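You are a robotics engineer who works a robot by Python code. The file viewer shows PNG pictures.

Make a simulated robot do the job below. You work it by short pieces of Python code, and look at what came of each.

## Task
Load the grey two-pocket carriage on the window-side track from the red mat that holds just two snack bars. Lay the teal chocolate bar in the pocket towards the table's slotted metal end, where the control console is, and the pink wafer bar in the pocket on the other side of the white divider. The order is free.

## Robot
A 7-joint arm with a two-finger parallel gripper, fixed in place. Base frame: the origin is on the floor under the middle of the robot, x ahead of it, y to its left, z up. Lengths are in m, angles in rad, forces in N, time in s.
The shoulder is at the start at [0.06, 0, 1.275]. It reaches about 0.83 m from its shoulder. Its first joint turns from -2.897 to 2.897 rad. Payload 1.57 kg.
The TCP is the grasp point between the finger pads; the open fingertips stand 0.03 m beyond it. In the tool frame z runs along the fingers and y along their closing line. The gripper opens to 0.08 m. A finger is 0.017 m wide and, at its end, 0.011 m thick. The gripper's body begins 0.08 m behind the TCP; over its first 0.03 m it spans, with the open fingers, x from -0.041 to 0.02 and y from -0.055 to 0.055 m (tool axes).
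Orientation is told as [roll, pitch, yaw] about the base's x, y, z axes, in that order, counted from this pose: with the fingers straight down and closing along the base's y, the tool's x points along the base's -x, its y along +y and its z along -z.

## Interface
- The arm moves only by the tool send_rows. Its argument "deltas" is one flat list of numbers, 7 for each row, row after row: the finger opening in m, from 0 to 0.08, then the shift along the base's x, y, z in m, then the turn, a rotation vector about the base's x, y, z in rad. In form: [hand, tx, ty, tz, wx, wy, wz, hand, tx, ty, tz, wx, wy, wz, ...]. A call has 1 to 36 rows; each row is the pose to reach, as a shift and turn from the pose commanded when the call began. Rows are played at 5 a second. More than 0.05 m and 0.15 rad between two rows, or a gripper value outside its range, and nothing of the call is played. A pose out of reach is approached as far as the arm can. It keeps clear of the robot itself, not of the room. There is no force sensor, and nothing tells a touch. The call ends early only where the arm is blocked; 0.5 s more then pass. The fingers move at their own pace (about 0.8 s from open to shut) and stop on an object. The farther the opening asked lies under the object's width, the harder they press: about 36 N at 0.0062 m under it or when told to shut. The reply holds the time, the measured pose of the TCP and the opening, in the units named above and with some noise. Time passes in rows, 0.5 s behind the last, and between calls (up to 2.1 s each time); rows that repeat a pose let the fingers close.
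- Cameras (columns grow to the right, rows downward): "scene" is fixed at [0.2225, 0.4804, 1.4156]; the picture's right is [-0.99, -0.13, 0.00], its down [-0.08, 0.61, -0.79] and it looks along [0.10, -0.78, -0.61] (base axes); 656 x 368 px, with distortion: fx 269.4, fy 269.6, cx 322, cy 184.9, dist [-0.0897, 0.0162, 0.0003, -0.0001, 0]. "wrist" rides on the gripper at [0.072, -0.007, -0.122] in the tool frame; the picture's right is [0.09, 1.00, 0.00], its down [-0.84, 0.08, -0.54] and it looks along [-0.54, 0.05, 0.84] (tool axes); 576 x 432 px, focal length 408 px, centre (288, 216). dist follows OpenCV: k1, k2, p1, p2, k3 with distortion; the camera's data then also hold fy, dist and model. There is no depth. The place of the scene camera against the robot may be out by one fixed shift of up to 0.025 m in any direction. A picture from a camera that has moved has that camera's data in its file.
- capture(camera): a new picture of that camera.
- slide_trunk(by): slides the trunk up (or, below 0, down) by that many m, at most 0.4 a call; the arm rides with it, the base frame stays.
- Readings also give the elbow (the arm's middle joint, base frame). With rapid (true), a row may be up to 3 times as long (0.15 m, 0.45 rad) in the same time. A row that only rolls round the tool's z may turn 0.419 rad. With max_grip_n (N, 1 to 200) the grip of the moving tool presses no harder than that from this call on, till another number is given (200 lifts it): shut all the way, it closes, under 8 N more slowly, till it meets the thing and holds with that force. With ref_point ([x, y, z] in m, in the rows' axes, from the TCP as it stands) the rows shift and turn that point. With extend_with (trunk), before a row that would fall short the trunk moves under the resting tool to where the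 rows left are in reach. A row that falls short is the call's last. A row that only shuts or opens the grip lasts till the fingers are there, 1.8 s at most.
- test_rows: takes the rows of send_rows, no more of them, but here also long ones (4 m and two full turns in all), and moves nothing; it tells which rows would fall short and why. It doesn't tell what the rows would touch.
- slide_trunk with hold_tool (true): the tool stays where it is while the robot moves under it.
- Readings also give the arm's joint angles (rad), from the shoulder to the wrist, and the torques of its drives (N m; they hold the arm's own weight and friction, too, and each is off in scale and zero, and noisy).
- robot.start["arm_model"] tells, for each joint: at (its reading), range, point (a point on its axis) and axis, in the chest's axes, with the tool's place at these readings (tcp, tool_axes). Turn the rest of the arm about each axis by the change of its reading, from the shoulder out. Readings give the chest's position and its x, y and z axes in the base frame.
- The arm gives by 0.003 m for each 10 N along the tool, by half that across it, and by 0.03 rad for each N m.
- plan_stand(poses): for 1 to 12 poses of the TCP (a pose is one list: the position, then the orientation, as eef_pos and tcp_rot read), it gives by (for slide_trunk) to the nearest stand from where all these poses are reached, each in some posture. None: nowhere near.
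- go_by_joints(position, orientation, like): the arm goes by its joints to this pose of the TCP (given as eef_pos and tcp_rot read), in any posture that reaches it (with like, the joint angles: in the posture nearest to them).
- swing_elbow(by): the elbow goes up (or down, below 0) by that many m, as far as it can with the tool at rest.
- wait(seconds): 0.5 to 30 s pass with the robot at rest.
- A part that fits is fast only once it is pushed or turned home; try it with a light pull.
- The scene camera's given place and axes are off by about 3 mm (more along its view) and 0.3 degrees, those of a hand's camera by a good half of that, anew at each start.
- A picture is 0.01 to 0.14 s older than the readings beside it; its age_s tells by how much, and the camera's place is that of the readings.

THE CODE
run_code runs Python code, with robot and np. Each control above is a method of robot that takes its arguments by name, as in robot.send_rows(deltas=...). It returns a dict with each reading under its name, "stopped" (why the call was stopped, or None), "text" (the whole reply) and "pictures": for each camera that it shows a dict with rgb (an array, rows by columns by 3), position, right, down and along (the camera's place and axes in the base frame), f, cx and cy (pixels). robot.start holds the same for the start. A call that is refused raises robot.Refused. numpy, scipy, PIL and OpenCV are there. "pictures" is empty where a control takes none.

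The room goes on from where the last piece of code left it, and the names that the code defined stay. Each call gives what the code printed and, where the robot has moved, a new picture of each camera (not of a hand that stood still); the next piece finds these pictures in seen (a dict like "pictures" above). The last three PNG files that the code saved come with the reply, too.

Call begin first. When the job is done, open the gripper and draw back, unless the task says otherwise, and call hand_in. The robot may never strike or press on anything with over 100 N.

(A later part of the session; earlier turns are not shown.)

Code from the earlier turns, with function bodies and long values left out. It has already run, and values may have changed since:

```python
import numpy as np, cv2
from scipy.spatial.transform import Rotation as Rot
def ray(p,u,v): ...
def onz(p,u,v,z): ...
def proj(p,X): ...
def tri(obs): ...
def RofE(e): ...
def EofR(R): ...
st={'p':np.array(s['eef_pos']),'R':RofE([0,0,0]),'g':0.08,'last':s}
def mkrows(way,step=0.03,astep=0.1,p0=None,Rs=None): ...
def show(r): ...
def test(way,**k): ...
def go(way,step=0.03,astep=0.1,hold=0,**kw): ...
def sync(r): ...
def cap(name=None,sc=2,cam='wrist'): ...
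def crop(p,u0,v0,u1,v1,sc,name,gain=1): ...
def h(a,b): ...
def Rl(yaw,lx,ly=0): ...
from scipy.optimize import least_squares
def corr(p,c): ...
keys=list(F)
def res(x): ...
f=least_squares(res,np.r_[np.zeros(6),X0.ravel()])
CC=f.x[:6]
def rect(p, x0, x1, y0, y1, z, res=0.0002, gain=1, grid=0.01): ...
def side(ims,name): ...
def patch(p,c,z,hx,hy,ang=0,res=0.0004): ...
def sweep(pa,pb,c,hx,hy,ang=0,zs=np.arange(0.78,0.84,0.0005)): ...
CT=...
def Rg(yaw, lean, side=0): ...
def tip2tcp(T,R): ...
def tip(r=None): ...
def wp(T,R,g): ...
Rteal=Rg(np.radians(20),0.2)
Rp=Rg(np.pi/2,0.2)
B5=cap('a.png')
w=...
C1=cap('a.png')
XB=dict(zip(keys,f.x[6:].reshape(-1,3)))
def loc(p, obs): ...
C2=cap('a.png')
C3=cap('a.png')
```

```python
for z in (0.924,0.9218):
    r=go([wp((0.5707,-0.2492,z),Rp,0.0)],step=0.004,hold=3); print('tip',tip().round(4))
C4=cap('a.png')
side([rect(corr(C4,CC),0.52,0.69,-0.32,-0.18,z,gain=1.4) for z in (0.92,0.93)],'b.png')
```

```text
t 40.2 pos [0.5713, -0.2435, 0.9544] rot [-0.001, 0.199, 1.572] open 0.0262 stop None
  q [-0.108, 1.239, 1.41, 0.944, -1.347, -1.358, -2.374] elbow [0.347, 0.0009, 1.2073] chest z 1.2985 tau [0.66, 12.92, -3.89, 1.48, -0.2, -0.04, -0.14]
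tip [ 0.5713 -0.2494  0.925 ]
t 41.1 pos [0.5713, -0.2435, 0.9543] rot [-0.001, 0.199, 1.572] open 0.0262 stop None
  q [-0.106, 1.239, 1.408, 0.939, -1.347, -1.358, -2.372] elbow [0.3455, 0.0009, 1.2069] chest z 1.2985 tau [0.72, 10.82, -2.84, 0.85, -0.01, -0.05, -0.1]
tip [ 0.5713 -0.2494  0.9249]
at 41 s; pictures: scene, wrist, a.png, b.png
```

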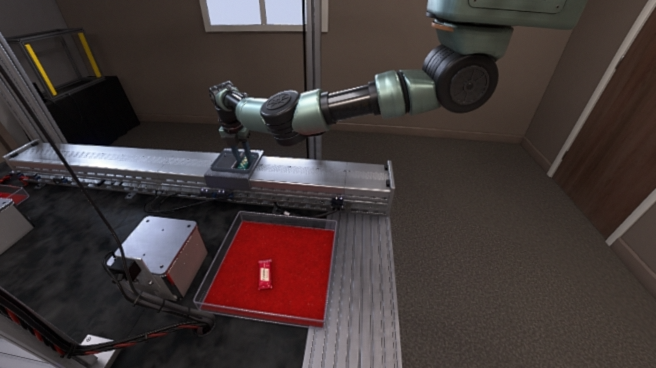

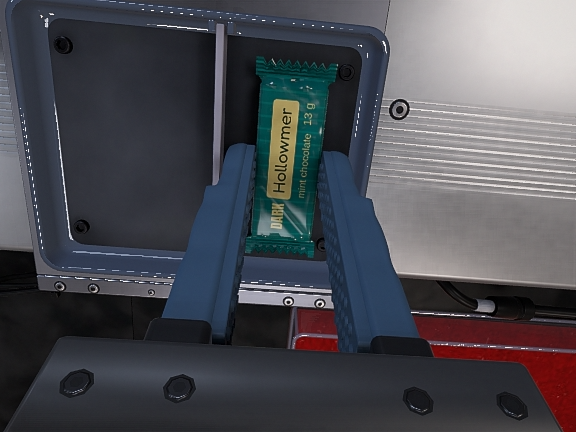

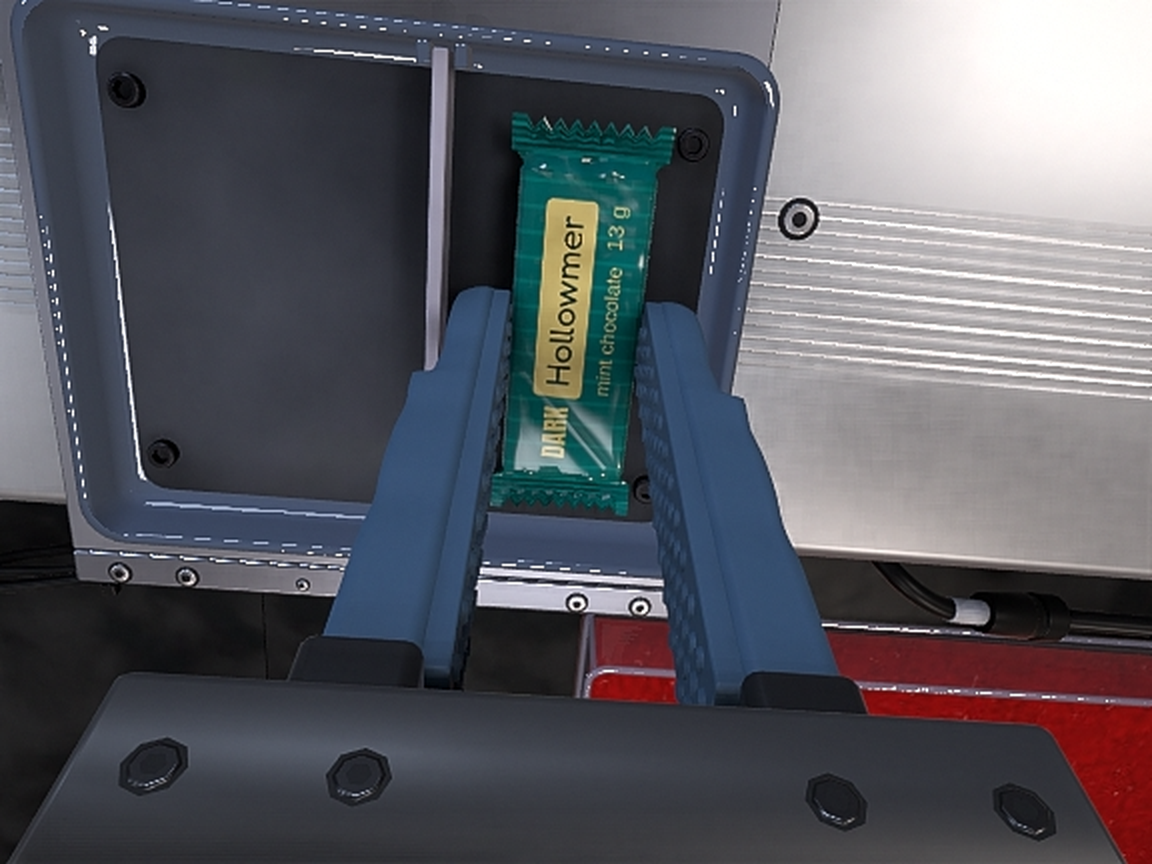

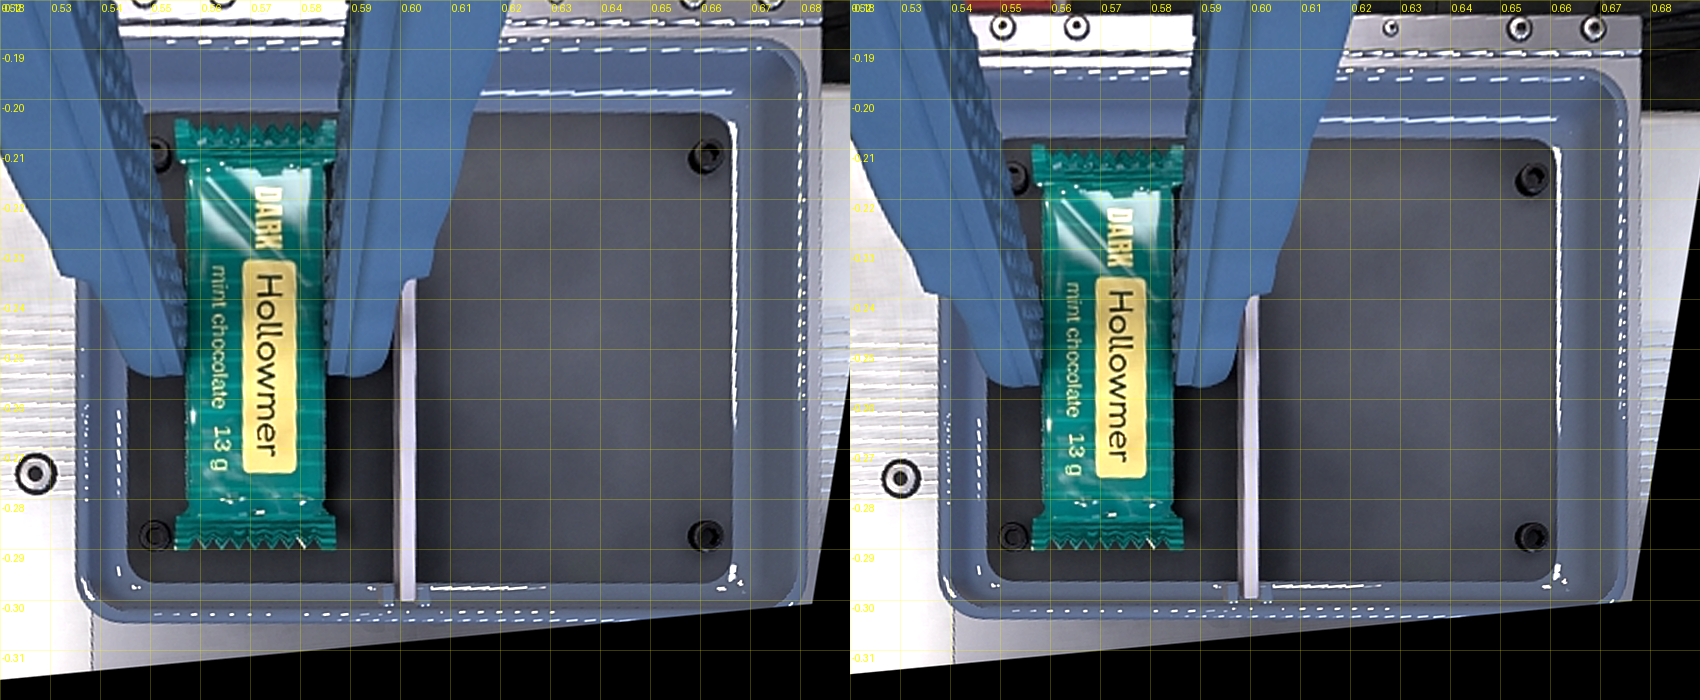

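```python
r=go([wp((0.5707,-0.2492,0.924),Rp,0.0)],hold=1); print('tip',tip().round(4))
r=go([wp((0.5707,-0.2492,0.924),Rp,0.0305)],hold=4); print('tip',tip().round(4))
C5=cap('a.png')
r=go([wp((0.5707,-0.2492,0.945),Rp,0.0305)],step=0.004,hold=1); print('tip',tip().round(4))
r=go([wp((0.5707,-0.2492,0.99),Rp,0.06)],step=0.015,hold=2); print('tip',tip().round(4))
C6=cap('b.png')
```

```text
t 41.6 pos [0.5714, -0.2435, 0.9543] rot [-0.001, 0.199, 1.572] open 0.0262 stop None
  q [-0.106, 1.239, 1.407, 0.942, -1.347, -1.36, -2.372] elbow [0.3458, 0.0024, 1.2063] chest z 1.2984 tau [0.38, 11.91, -3.58, 1.41, -0.06, 0.04, -0.15]
tip [ 0.5714 -0.2494  0.9249]
t 43.0 pos [0.5707, -0.2426, 0.9531] rot [-0.001, 0.199, 1.572] open 0.0302 stop None
  q [-0.106, 1.237, 1.408, 0.942, -1.346, -1.358, -2.372] elbow [0.3458, 0.0024, 1.2063] chest z 1.2985 tau [0.8, 13.34, -4.17, 1.13, -0.19, 0.01, -0.14]
tip [ 0.5707 -0.2485  0.9237]
t 44.9 pos [0.5695, -0.2426, 0.9749] rot [-0.001, 0.199, 1.572] open 0.0302 stop None
  q [-0.127, 1.262, 1.391, 0.995, -1.347, -1.4, -2.403] elbow [0.3496, 0.0077, 1.2104] chest z 1.2985 tau [0.63, 12.57, -4.29, 1.24, -0.17, -0.04, -0.12]
tip [ 0.5695 -0.2485  0.9455]
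t 45.9 pos [0.5697, -0.2424, 1.0192] rot [-0.002, 0.199, 1.571] open 0.0606 stop None
  q [-0.148, 1.335, 1.377, 1.052, -1.398, -1.464, -2.442] elbow [0.3557, 0.0122, 1.2338] chest z 1.2986 tau [0.74, 13.44, -4.65, 0.99, -0.2, -0.07, -0.16]
tip [ 0.5698 -0.2483  0.9898]
at 46 s; pictures: scene, wrist, a.png, b.png
```

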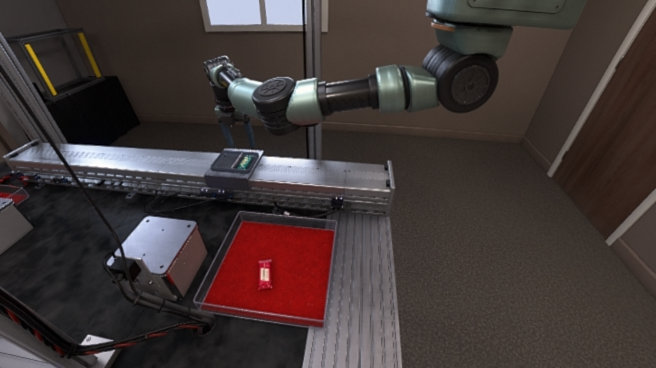

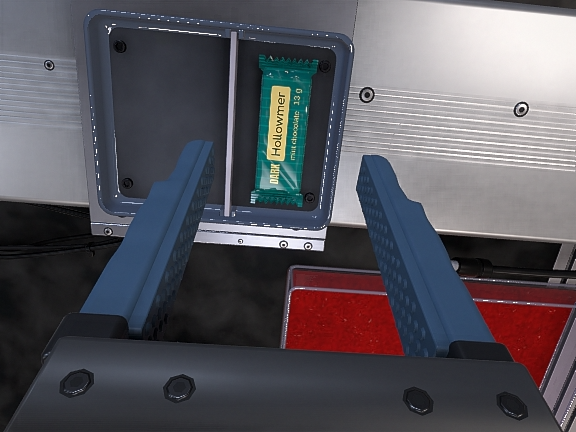

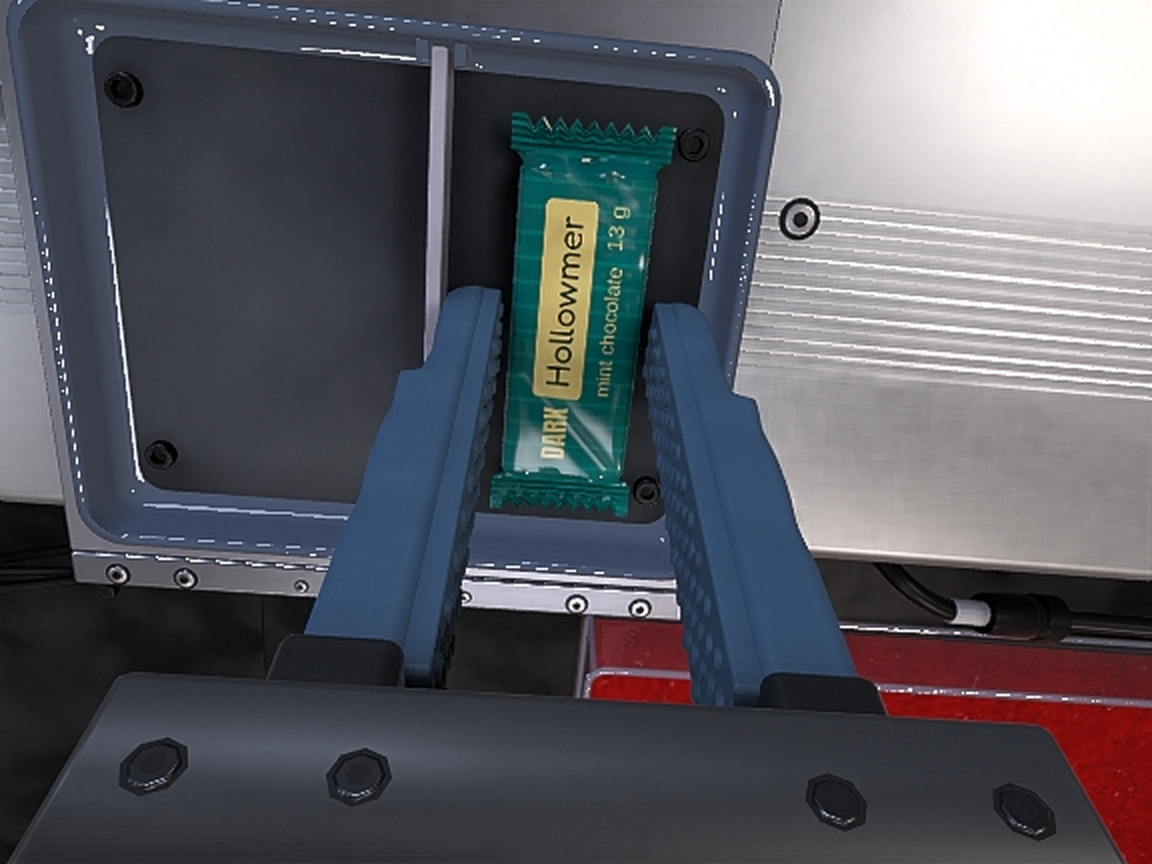

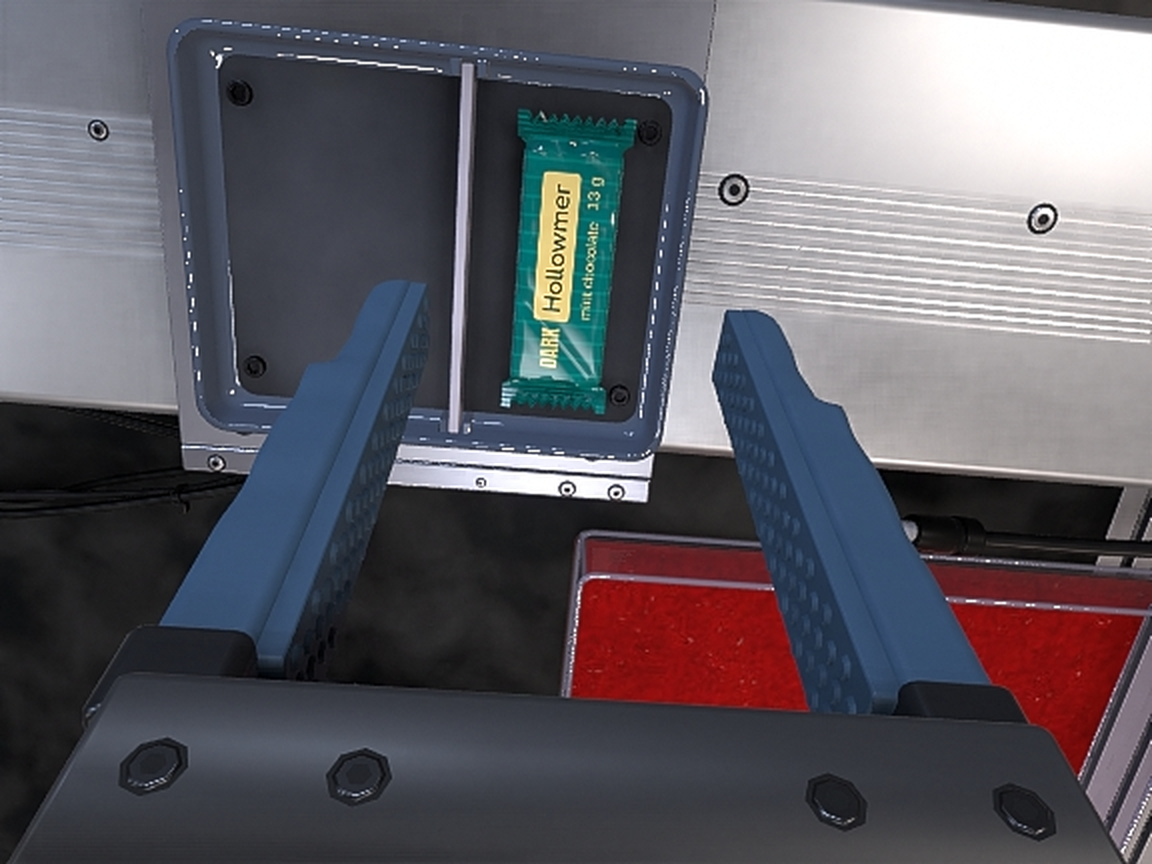

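```python
r=robot.slide_trunk(by=-0.10,hold_tool=True); print(r['text']); st['last']=r
for yaw,lean,sd in [(90,0.5,0),(90,0.6,0),(93,0.55,0),(95,0.5,0),(95,0.55,0),(93,0.5,0.06),(93,0.5,-0.06)]:
    R=Rg(np.radians(yaw),lean,sd); T=np.array([0.632,-0.247,0.925]); wr=T-0.255*R[:,2]
    print(yaw,lean,sd,'wrist',wr.round(3),np.linalg.norm(wr-[0.06,0,r['chest position'][2]]).round(3))
    test([wp(T+[0,0,0.05],R,0.06),wp(T,R,0.06)])
```

```text
time: 48.0
eef_pos: [0.5697, -0.2429, 1.0185]
tcp_rot: [-0.002, 0.199, 1.571]
opening: 0.0606
joint angles: [-0.14, 1.496, 1.288, 1.065, -1.489, -1.621, -2.478]
joint torques: [0.6, 12.63, -4.39, 0.68, -0.1, 0.05, -0.13]
elbow: [0.3601, 0.0117, 1.1838]
trunk travel left (down, up): [-0.573, 0.417]
chest position: [0.001, -0.0016, 1.1989]
chest axes: [[1.0, 0.0, 0.0], [0.0, 1.0, 0.0], [0.0, 0.0, 1.0]]
90 0.5 0 wrist [ 0.632 -0.125  1.149] 0.588
every row is in reach
90 0.6 0 wrist [ 0.632 -0.103  1.135] 0.585
every row is in reach
93 0.55 0 wrist [ 0.625 -0.114  1.142] 0.579
every row is in reach
95 0.5 0 wrist [ 0.621 -0.125  1.149] 0.577
every row is in reach
95 0.55 0 wrist [ 0.62  -0.114  1.142] 0.575
every row is in reach
93 0.5 0.06 wrist [ 0.639 -0.124  1.148] 0.594
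every row is in reach
93 0.5 -0.06 wrist [ 0.612 -0.126  1.148] 0.569
every row is in reach
at 48 s; pictures: scene, wrist
```

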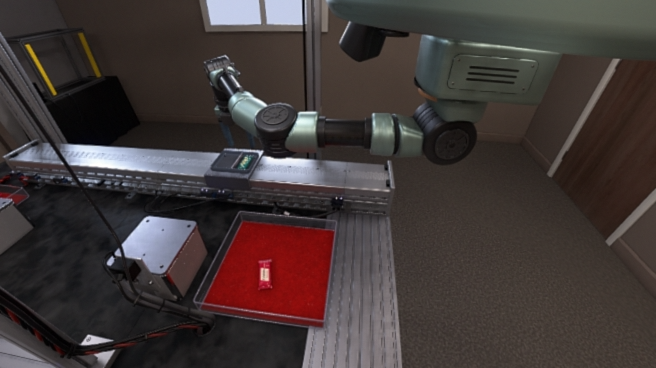

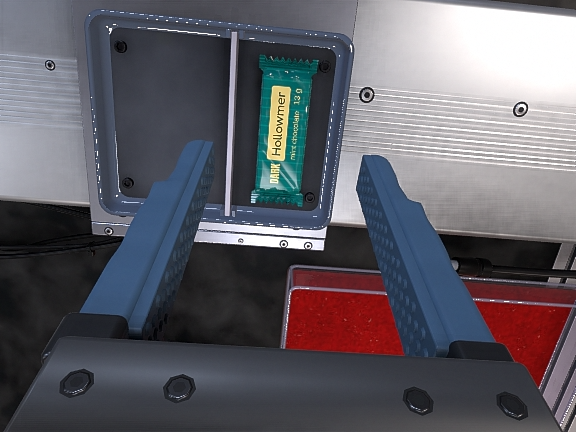

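```python
Rpk=Rg(np.radians(106.5),0.5); Tp=np.array([0.4173,0.0843,0.8115])
w=[wp((0.50,-0.12,0.99),Rg(1.6,0.2),0.06),wp((0.42,0.06,0.95),Rg(1.75,0.3),0.06)]
test(w+[wp(Tp+[0,0,0.04],Rpk,0.055),wp(Tp,Rpk,0.055)])
r=go(w,step=0.025,hold=2)
D0=cap('a.png')
```

```text
every row is in reach
t 51.5 pos [0.4178, 0.0688, 0.9784] rot [-0.004, 0.297, 1.744] open 0.0606 stop None
  q [-1.339, 1.182, 1.332, 2.023, -1.518, -1.73, -2.386] elbow [0.1542, 0.2653, 1.0904] chest z 1.199 tau [0.91, 8.85, -4.85, 0.78, -0.28, -0.04, -0.19]
at 52 s; pictures: scene, wrist, a.png
```

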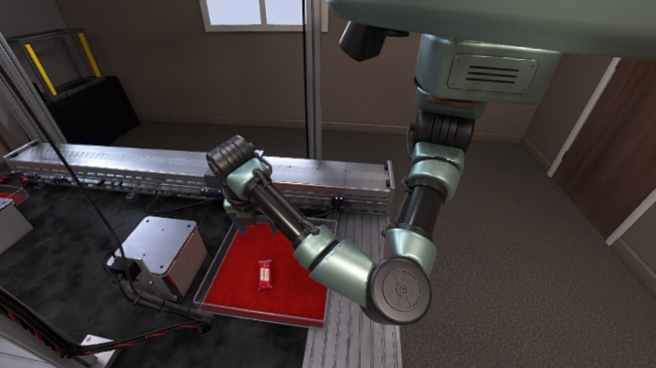

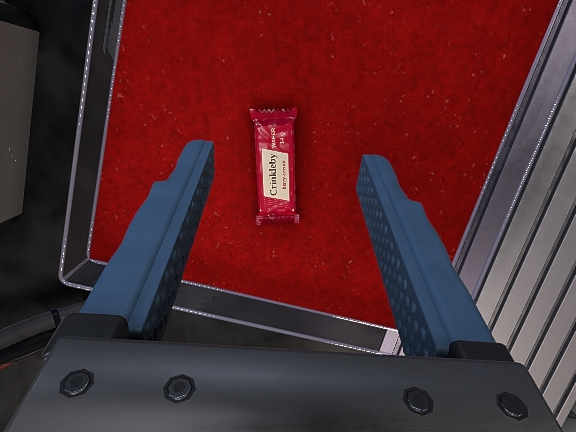

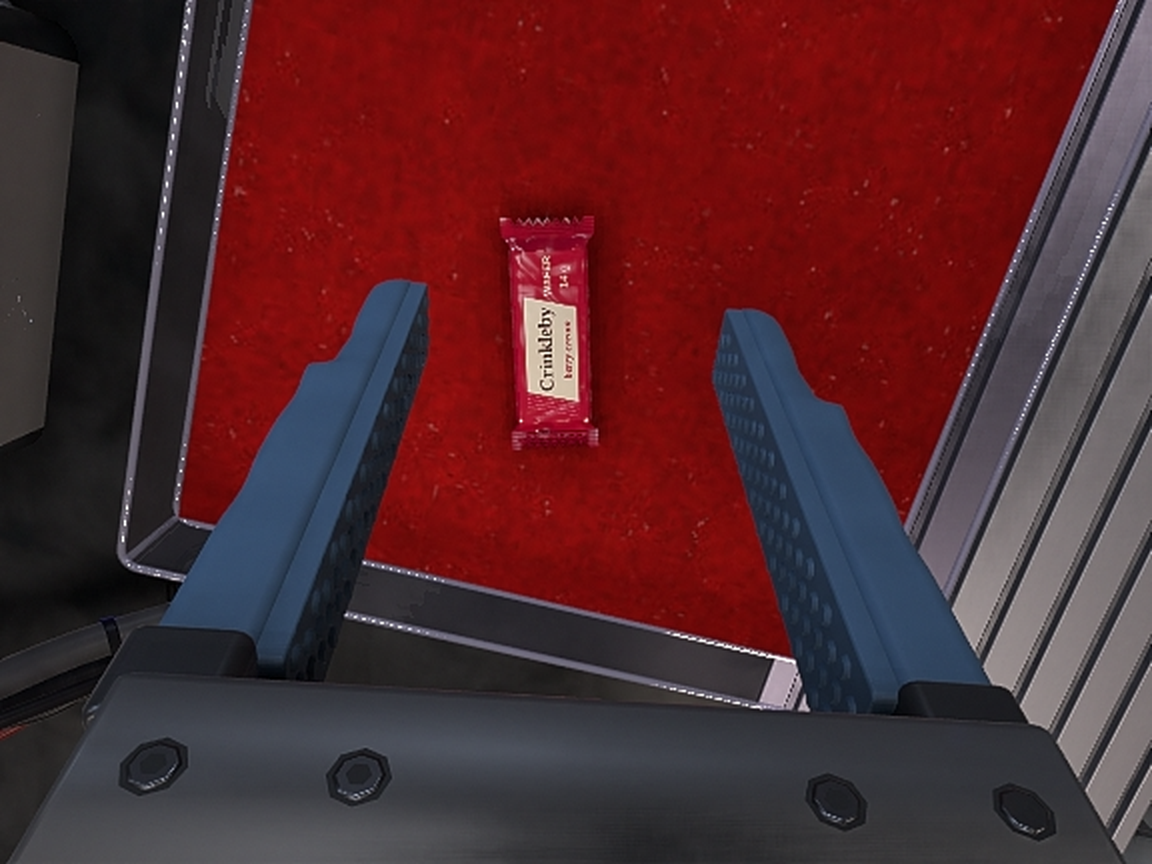

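```python
r=go([wp(Tp+[0,0,0.08],Rpk,0.055),wp(Tp+[0,0,0.03],Rpk,0.055)],step=0.015,astep=0.06,hold=3); print('tip',tip().round(4))
D1=cap('a.png')
side([rect(corr(D1,CC),0.35,0.49,0.02,0.15,z,gain=1.2) for z in (0.815,0.819)],'b.png')
```

```text
t 54.5 pos [0.4115, 0.1, 0.8663] rot [-0.003, 0.5, 1.857] open 0.0571 stop None
  q [-1.595, 0.904, 1.525, 1.883, -1.372, -1.548, -2.101] elbow [0.0822, 0.2365, 1.0134] chest z 1.1992 tau [0.77, 7.33, -4.19, 2.66, -0.45, 0.07, -0.18]
tip [0.4156 0.0862 0.84  ]
at 55 s; pictures: scene, wrist, a.png, b.png
```

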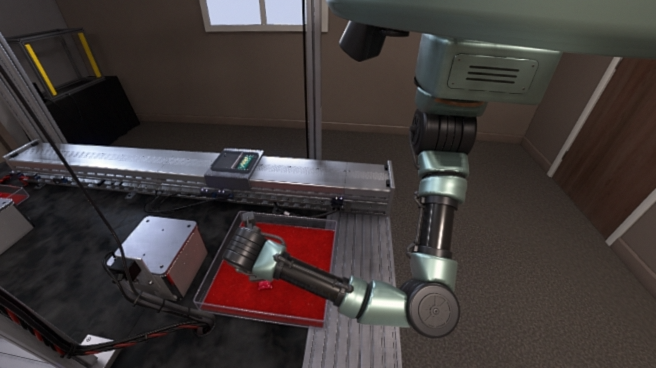

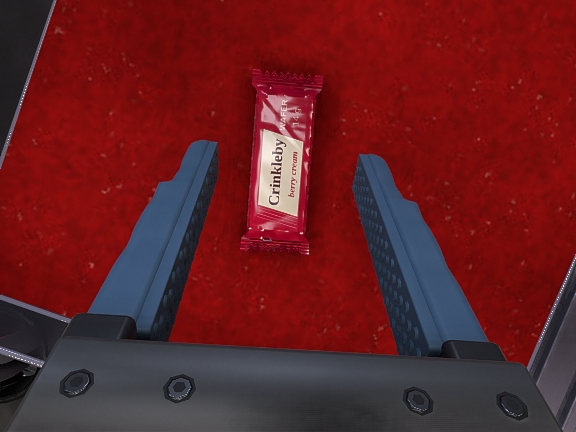

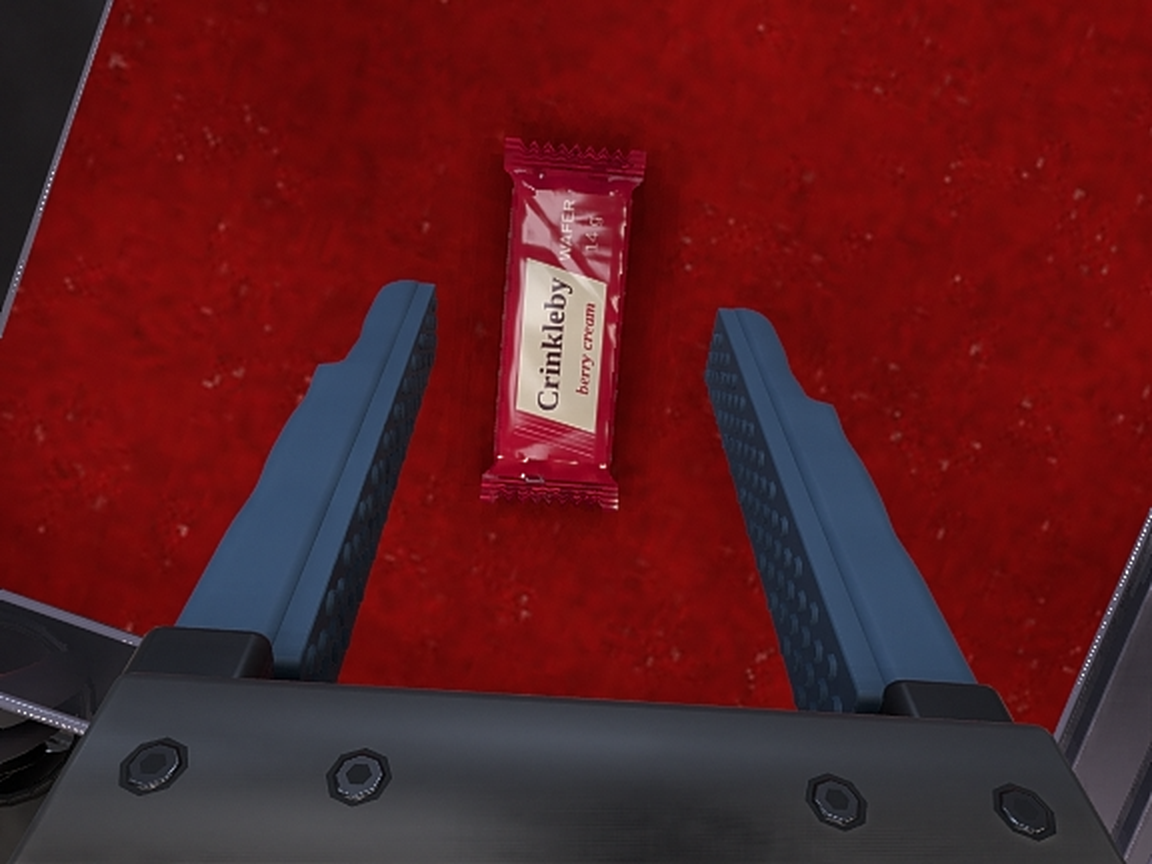

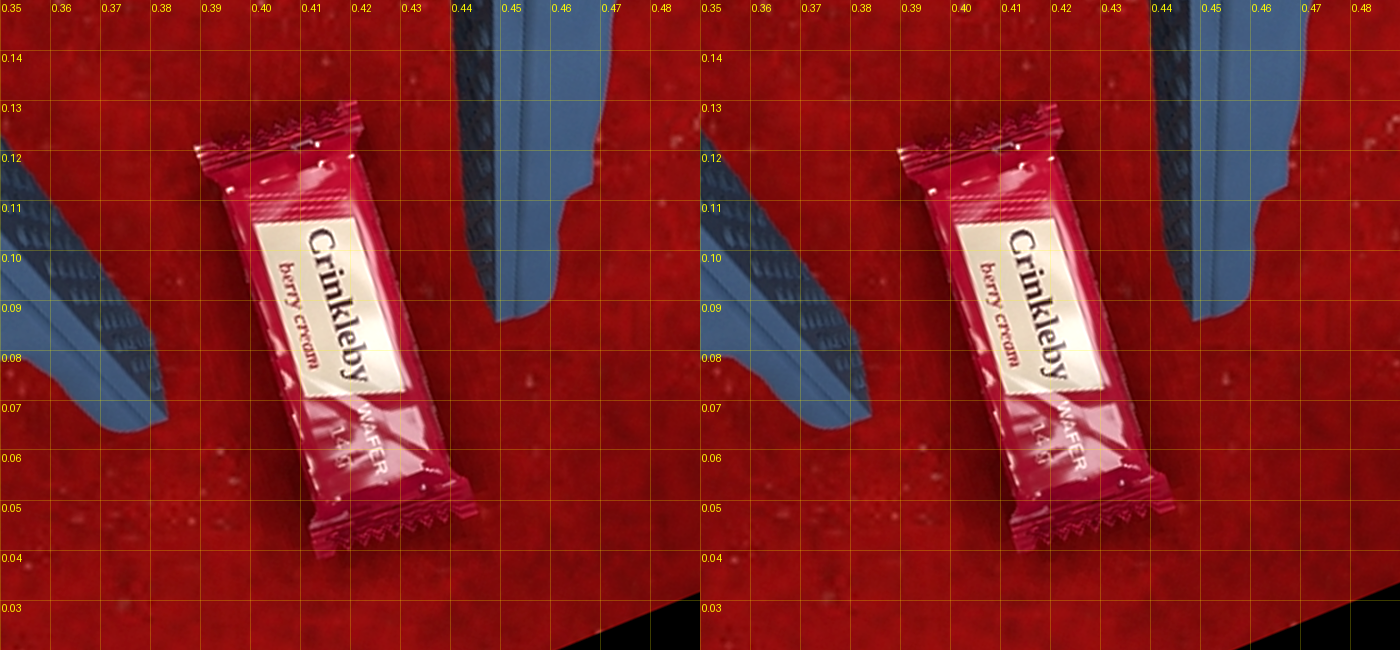

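```python
Tg2=np.array([0.4186,0.0828,0.8130])
r=go([wp(Tg2+[0,0,0.02],Rpk,0.05),wp(Tg2+[0,0,0.004],Rpk,0.05)],step=0.008,hold=2); print('tip',tip().round(4))
r=go([wp(Tg2,Rpk,0.05)],step=0.004,hold=3); print('tip',tip().round(4))
D2=cap('a.png')
```

```text
t 56.3 pos [0.4122, 0.0981, 0.843] rot [-0.003, 0.5, 1.857] open 0.0509 stop None
  q [-1.602, 0.869, 1.562, 1.847, -1.332, -1.517, -2.063] elbow [0.083, 0.2304, 1.0074] chest z 1.1992 tau [0.51, 6.96, -4.11, 2.8, -0.45, 0.05, -0.15]
tip [0.4163 0.0843 0.8167]
t 57.2 pos [0.4122, 0.0982, 0.841] rot [-0.003, 0.5, 1.857] open 0.051 stop None
  q [-1.604, 0.864, 1.567, 1.838, -1.326, -1.513, -2.054] elbow [0.0808, 0.2297, 1.0023] chest z 1.1992 tau [0.76, 7.44, -4.07, 3.09, -0.45, 0.04, -0.14]
tip [0.4163 0.0844 0.8147]
at 57 s; pictures: scene, wrist, a.png
```

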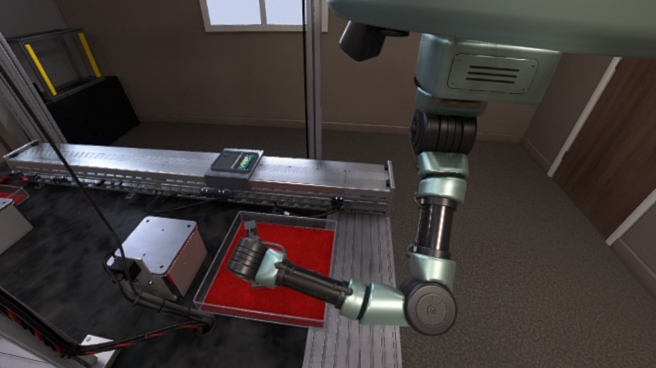

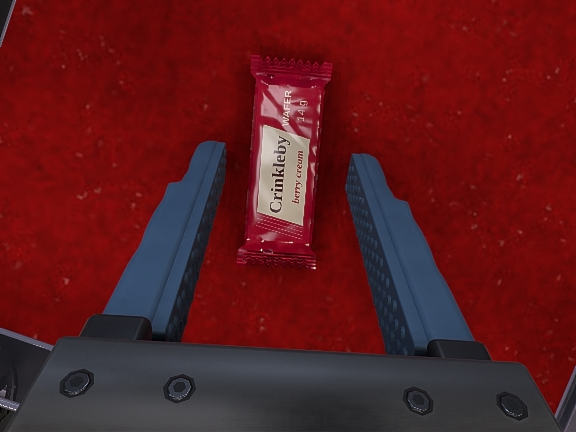

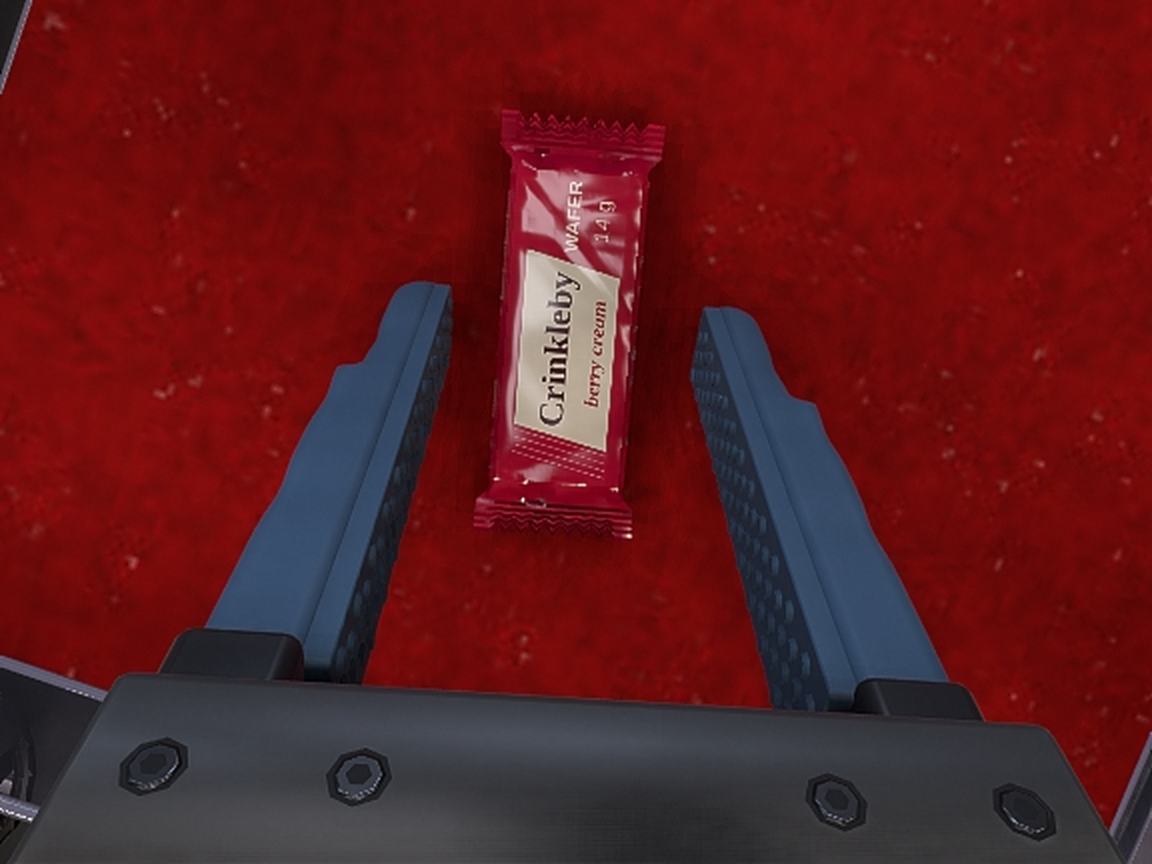

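```python
Tg2=np.array([0.4195,0.083,0.8115])
r=go([wp(Tg2,Rpk,0.05)],step=0.004,hold=2); print('tip',tip().round(4))
r=go([wp(Tg2,Rpk,0.0)],hold=6,max_grip_n=8); print('tip',tip().round(4))
D3=cap('a.png')
r=go([wp(Tg2+[0,0,0.04],Rpk,0.0)],step=0.008,hold=1); print('tip',tip().round(4))
D4=cap('b.png')
```

```text
t 58.0 pos [0.4137, 0.099, 0.8388] rot [-0.003, 0.5, 1.857] open 0.051 stop None
  q [-1.599, 0.881, 1.578, 1.831, -1.339, -1.494, -2.056] elbow [0.0848, 0.2324, 1.0075] chest z 1.1977 tau [0.55, 6.65, -4.02, 3.29, -0.52, 0.0, -0.18]
tip [0.4178 0.0852 0.8125]
t 61.1 pos [0.4138, 0.0989, 0.8389] rot [-0.003, 0.5, 1.857] open 0.0285 stop None
  q [-1.597, 0.881, 1.578, 1.831, -1.339, -1.494, -2.056] elbow [0.0848, 0.2324, 1.0075] chest z 1.1978 tau [0.68, 6.97, -4.22, 2.87, -0.43, 0.08, -0.15]
tip [0.4179 0.0851 0.8126]
t 62.5 pos [0.4134, 0.0984, 0.8768] rot [-0.005, 0.5, 1.857] open 0.0293 stop None
  q [-1.578, 0.923, 1.503, 1.894, -1.391, -1.557, -2.126] elbow [0.0873, 0.2424, 1.0172] chest z 1.1978 tau [0.98, 7.55, -4.46, 2.29, -0.48, 0.04, -0.13]
tip [0.4176 0.0846 0.8505]
at 63 s; pictures: scene, wrist, a.png, b.png
```

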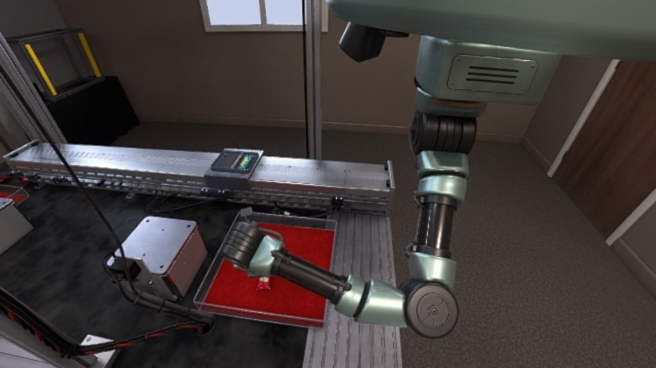

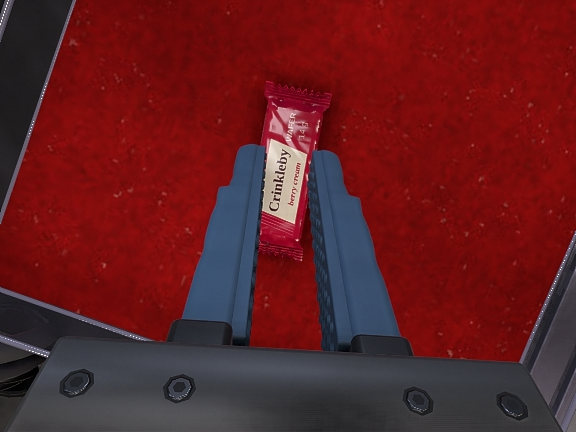

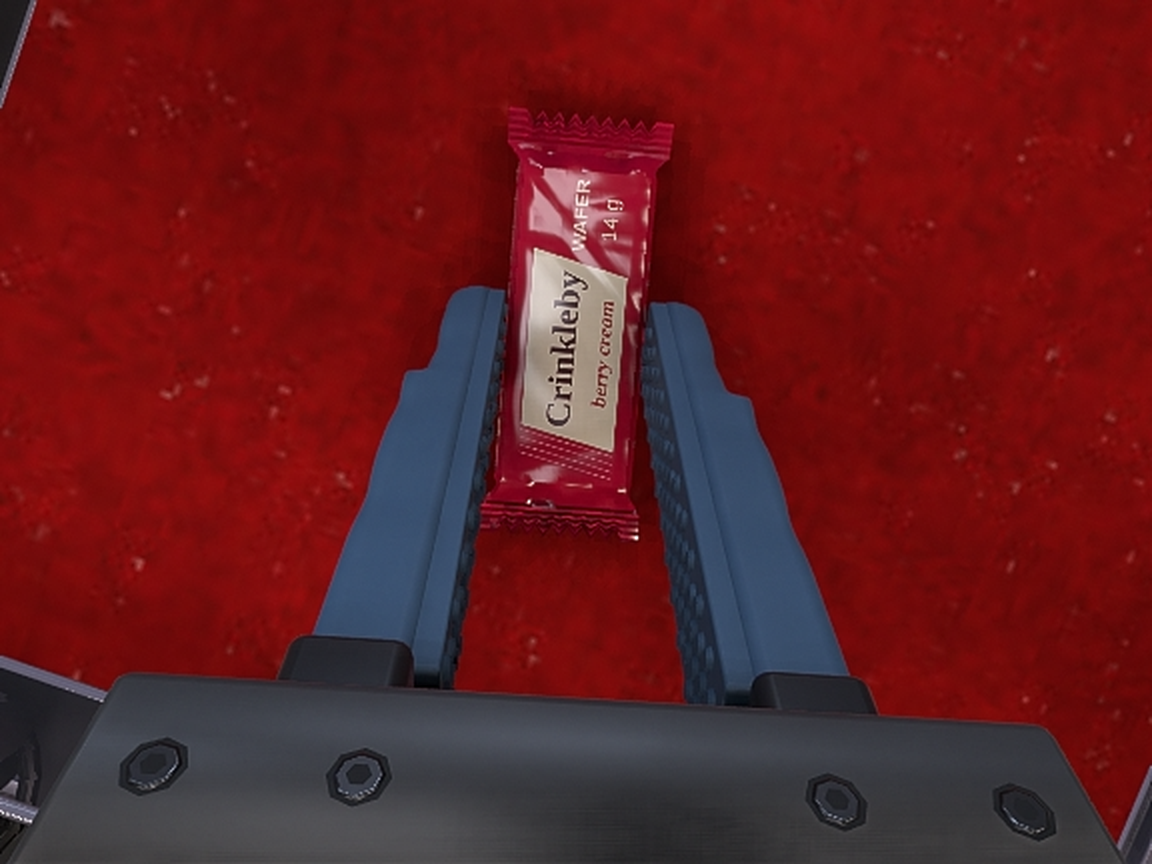

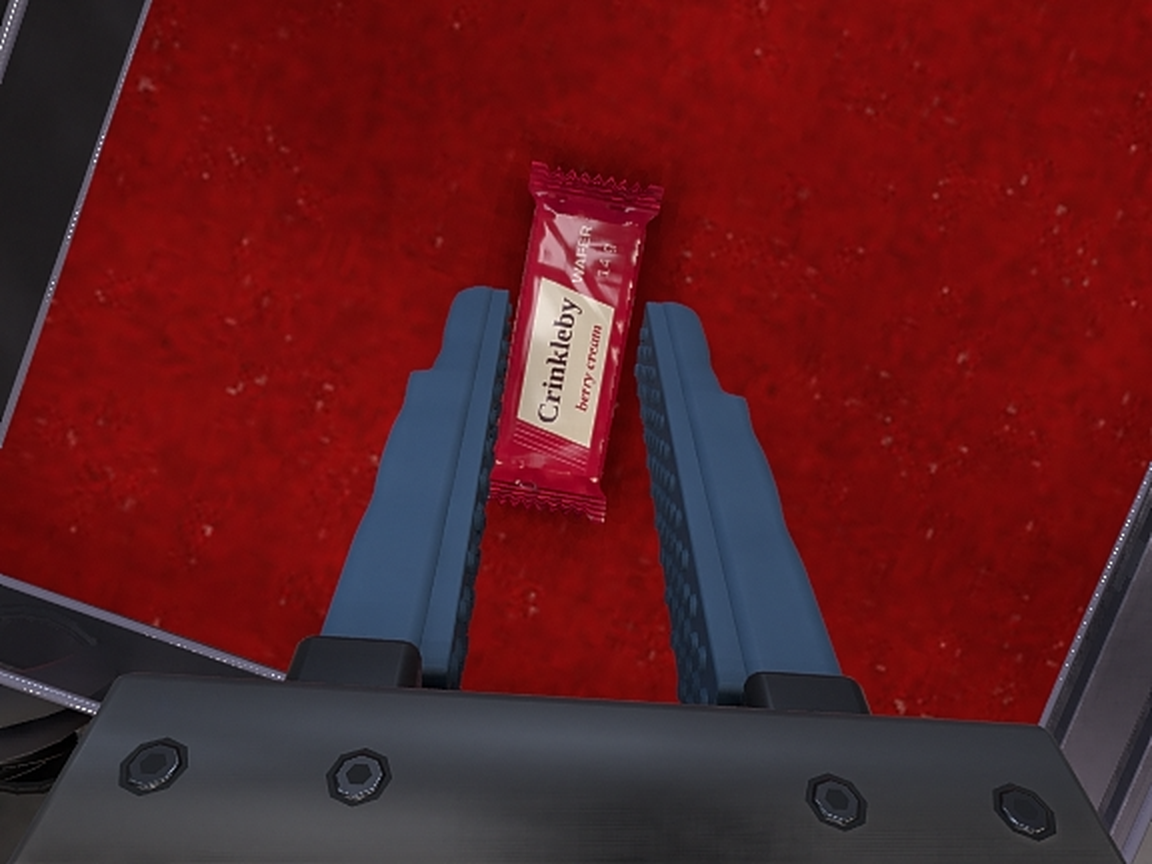

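```python
r=robot.wait(seconds=0.5); show(r)
r=go([wp(Tg2+[0,0,0.04],Rpk,0.06)],hold=3); print('tip',tip().round(4))
D5=cap('a.png')
side([rect(corr(D,CC),0.35,0.49,0.02,0.15,0.815,gain=1.2) for D in (D4,D5)],'b.png')
Rv=Rg(np.radians(20),-0.25)
w=[wp([0.41,0.08,0.87],Rg(np.radians(70),0.1),0.08),wp([0.385,0.073,0.835],Rv,0.08)]
test(w)
crop(B5,185,235,385,345,8,'c.png',2.0)
```

```text
t 64.7 pos [0.4134, 0.0984, 0.8768] rot [-0.005, 0.5, 1.857] open 0.0 stop None
  q [-1.578, 0.923, 1.503, 1.894, -1.393, -1.557, -2.124] elbow [0.0873, 0.2424, 1.0172] chest z 1.1978 tau [0.49, 7.39, -4.3, 2.48, -0.39, 0.09, -0.13]
t 66.3 pos [0.4134, 0.0984, 0.8768] rot [-0.005, 0.5, 1.857] open 0.0601 stop None
  q [-1.578, 0.923, 1.503, 1.894, -1.393, -1.557, -2.124] elbow [0.0873, 0.2424, 1.0172] chest z 1.1978 tau [0.6, 7.47, -4.27, 2.63, -0.43, 0.08, -0.12]
tip [0.4176 0.0846 0.8505]
every row is in reach
at 66 s; pictures: scene, wrist, a.png, b.png, c.png
```

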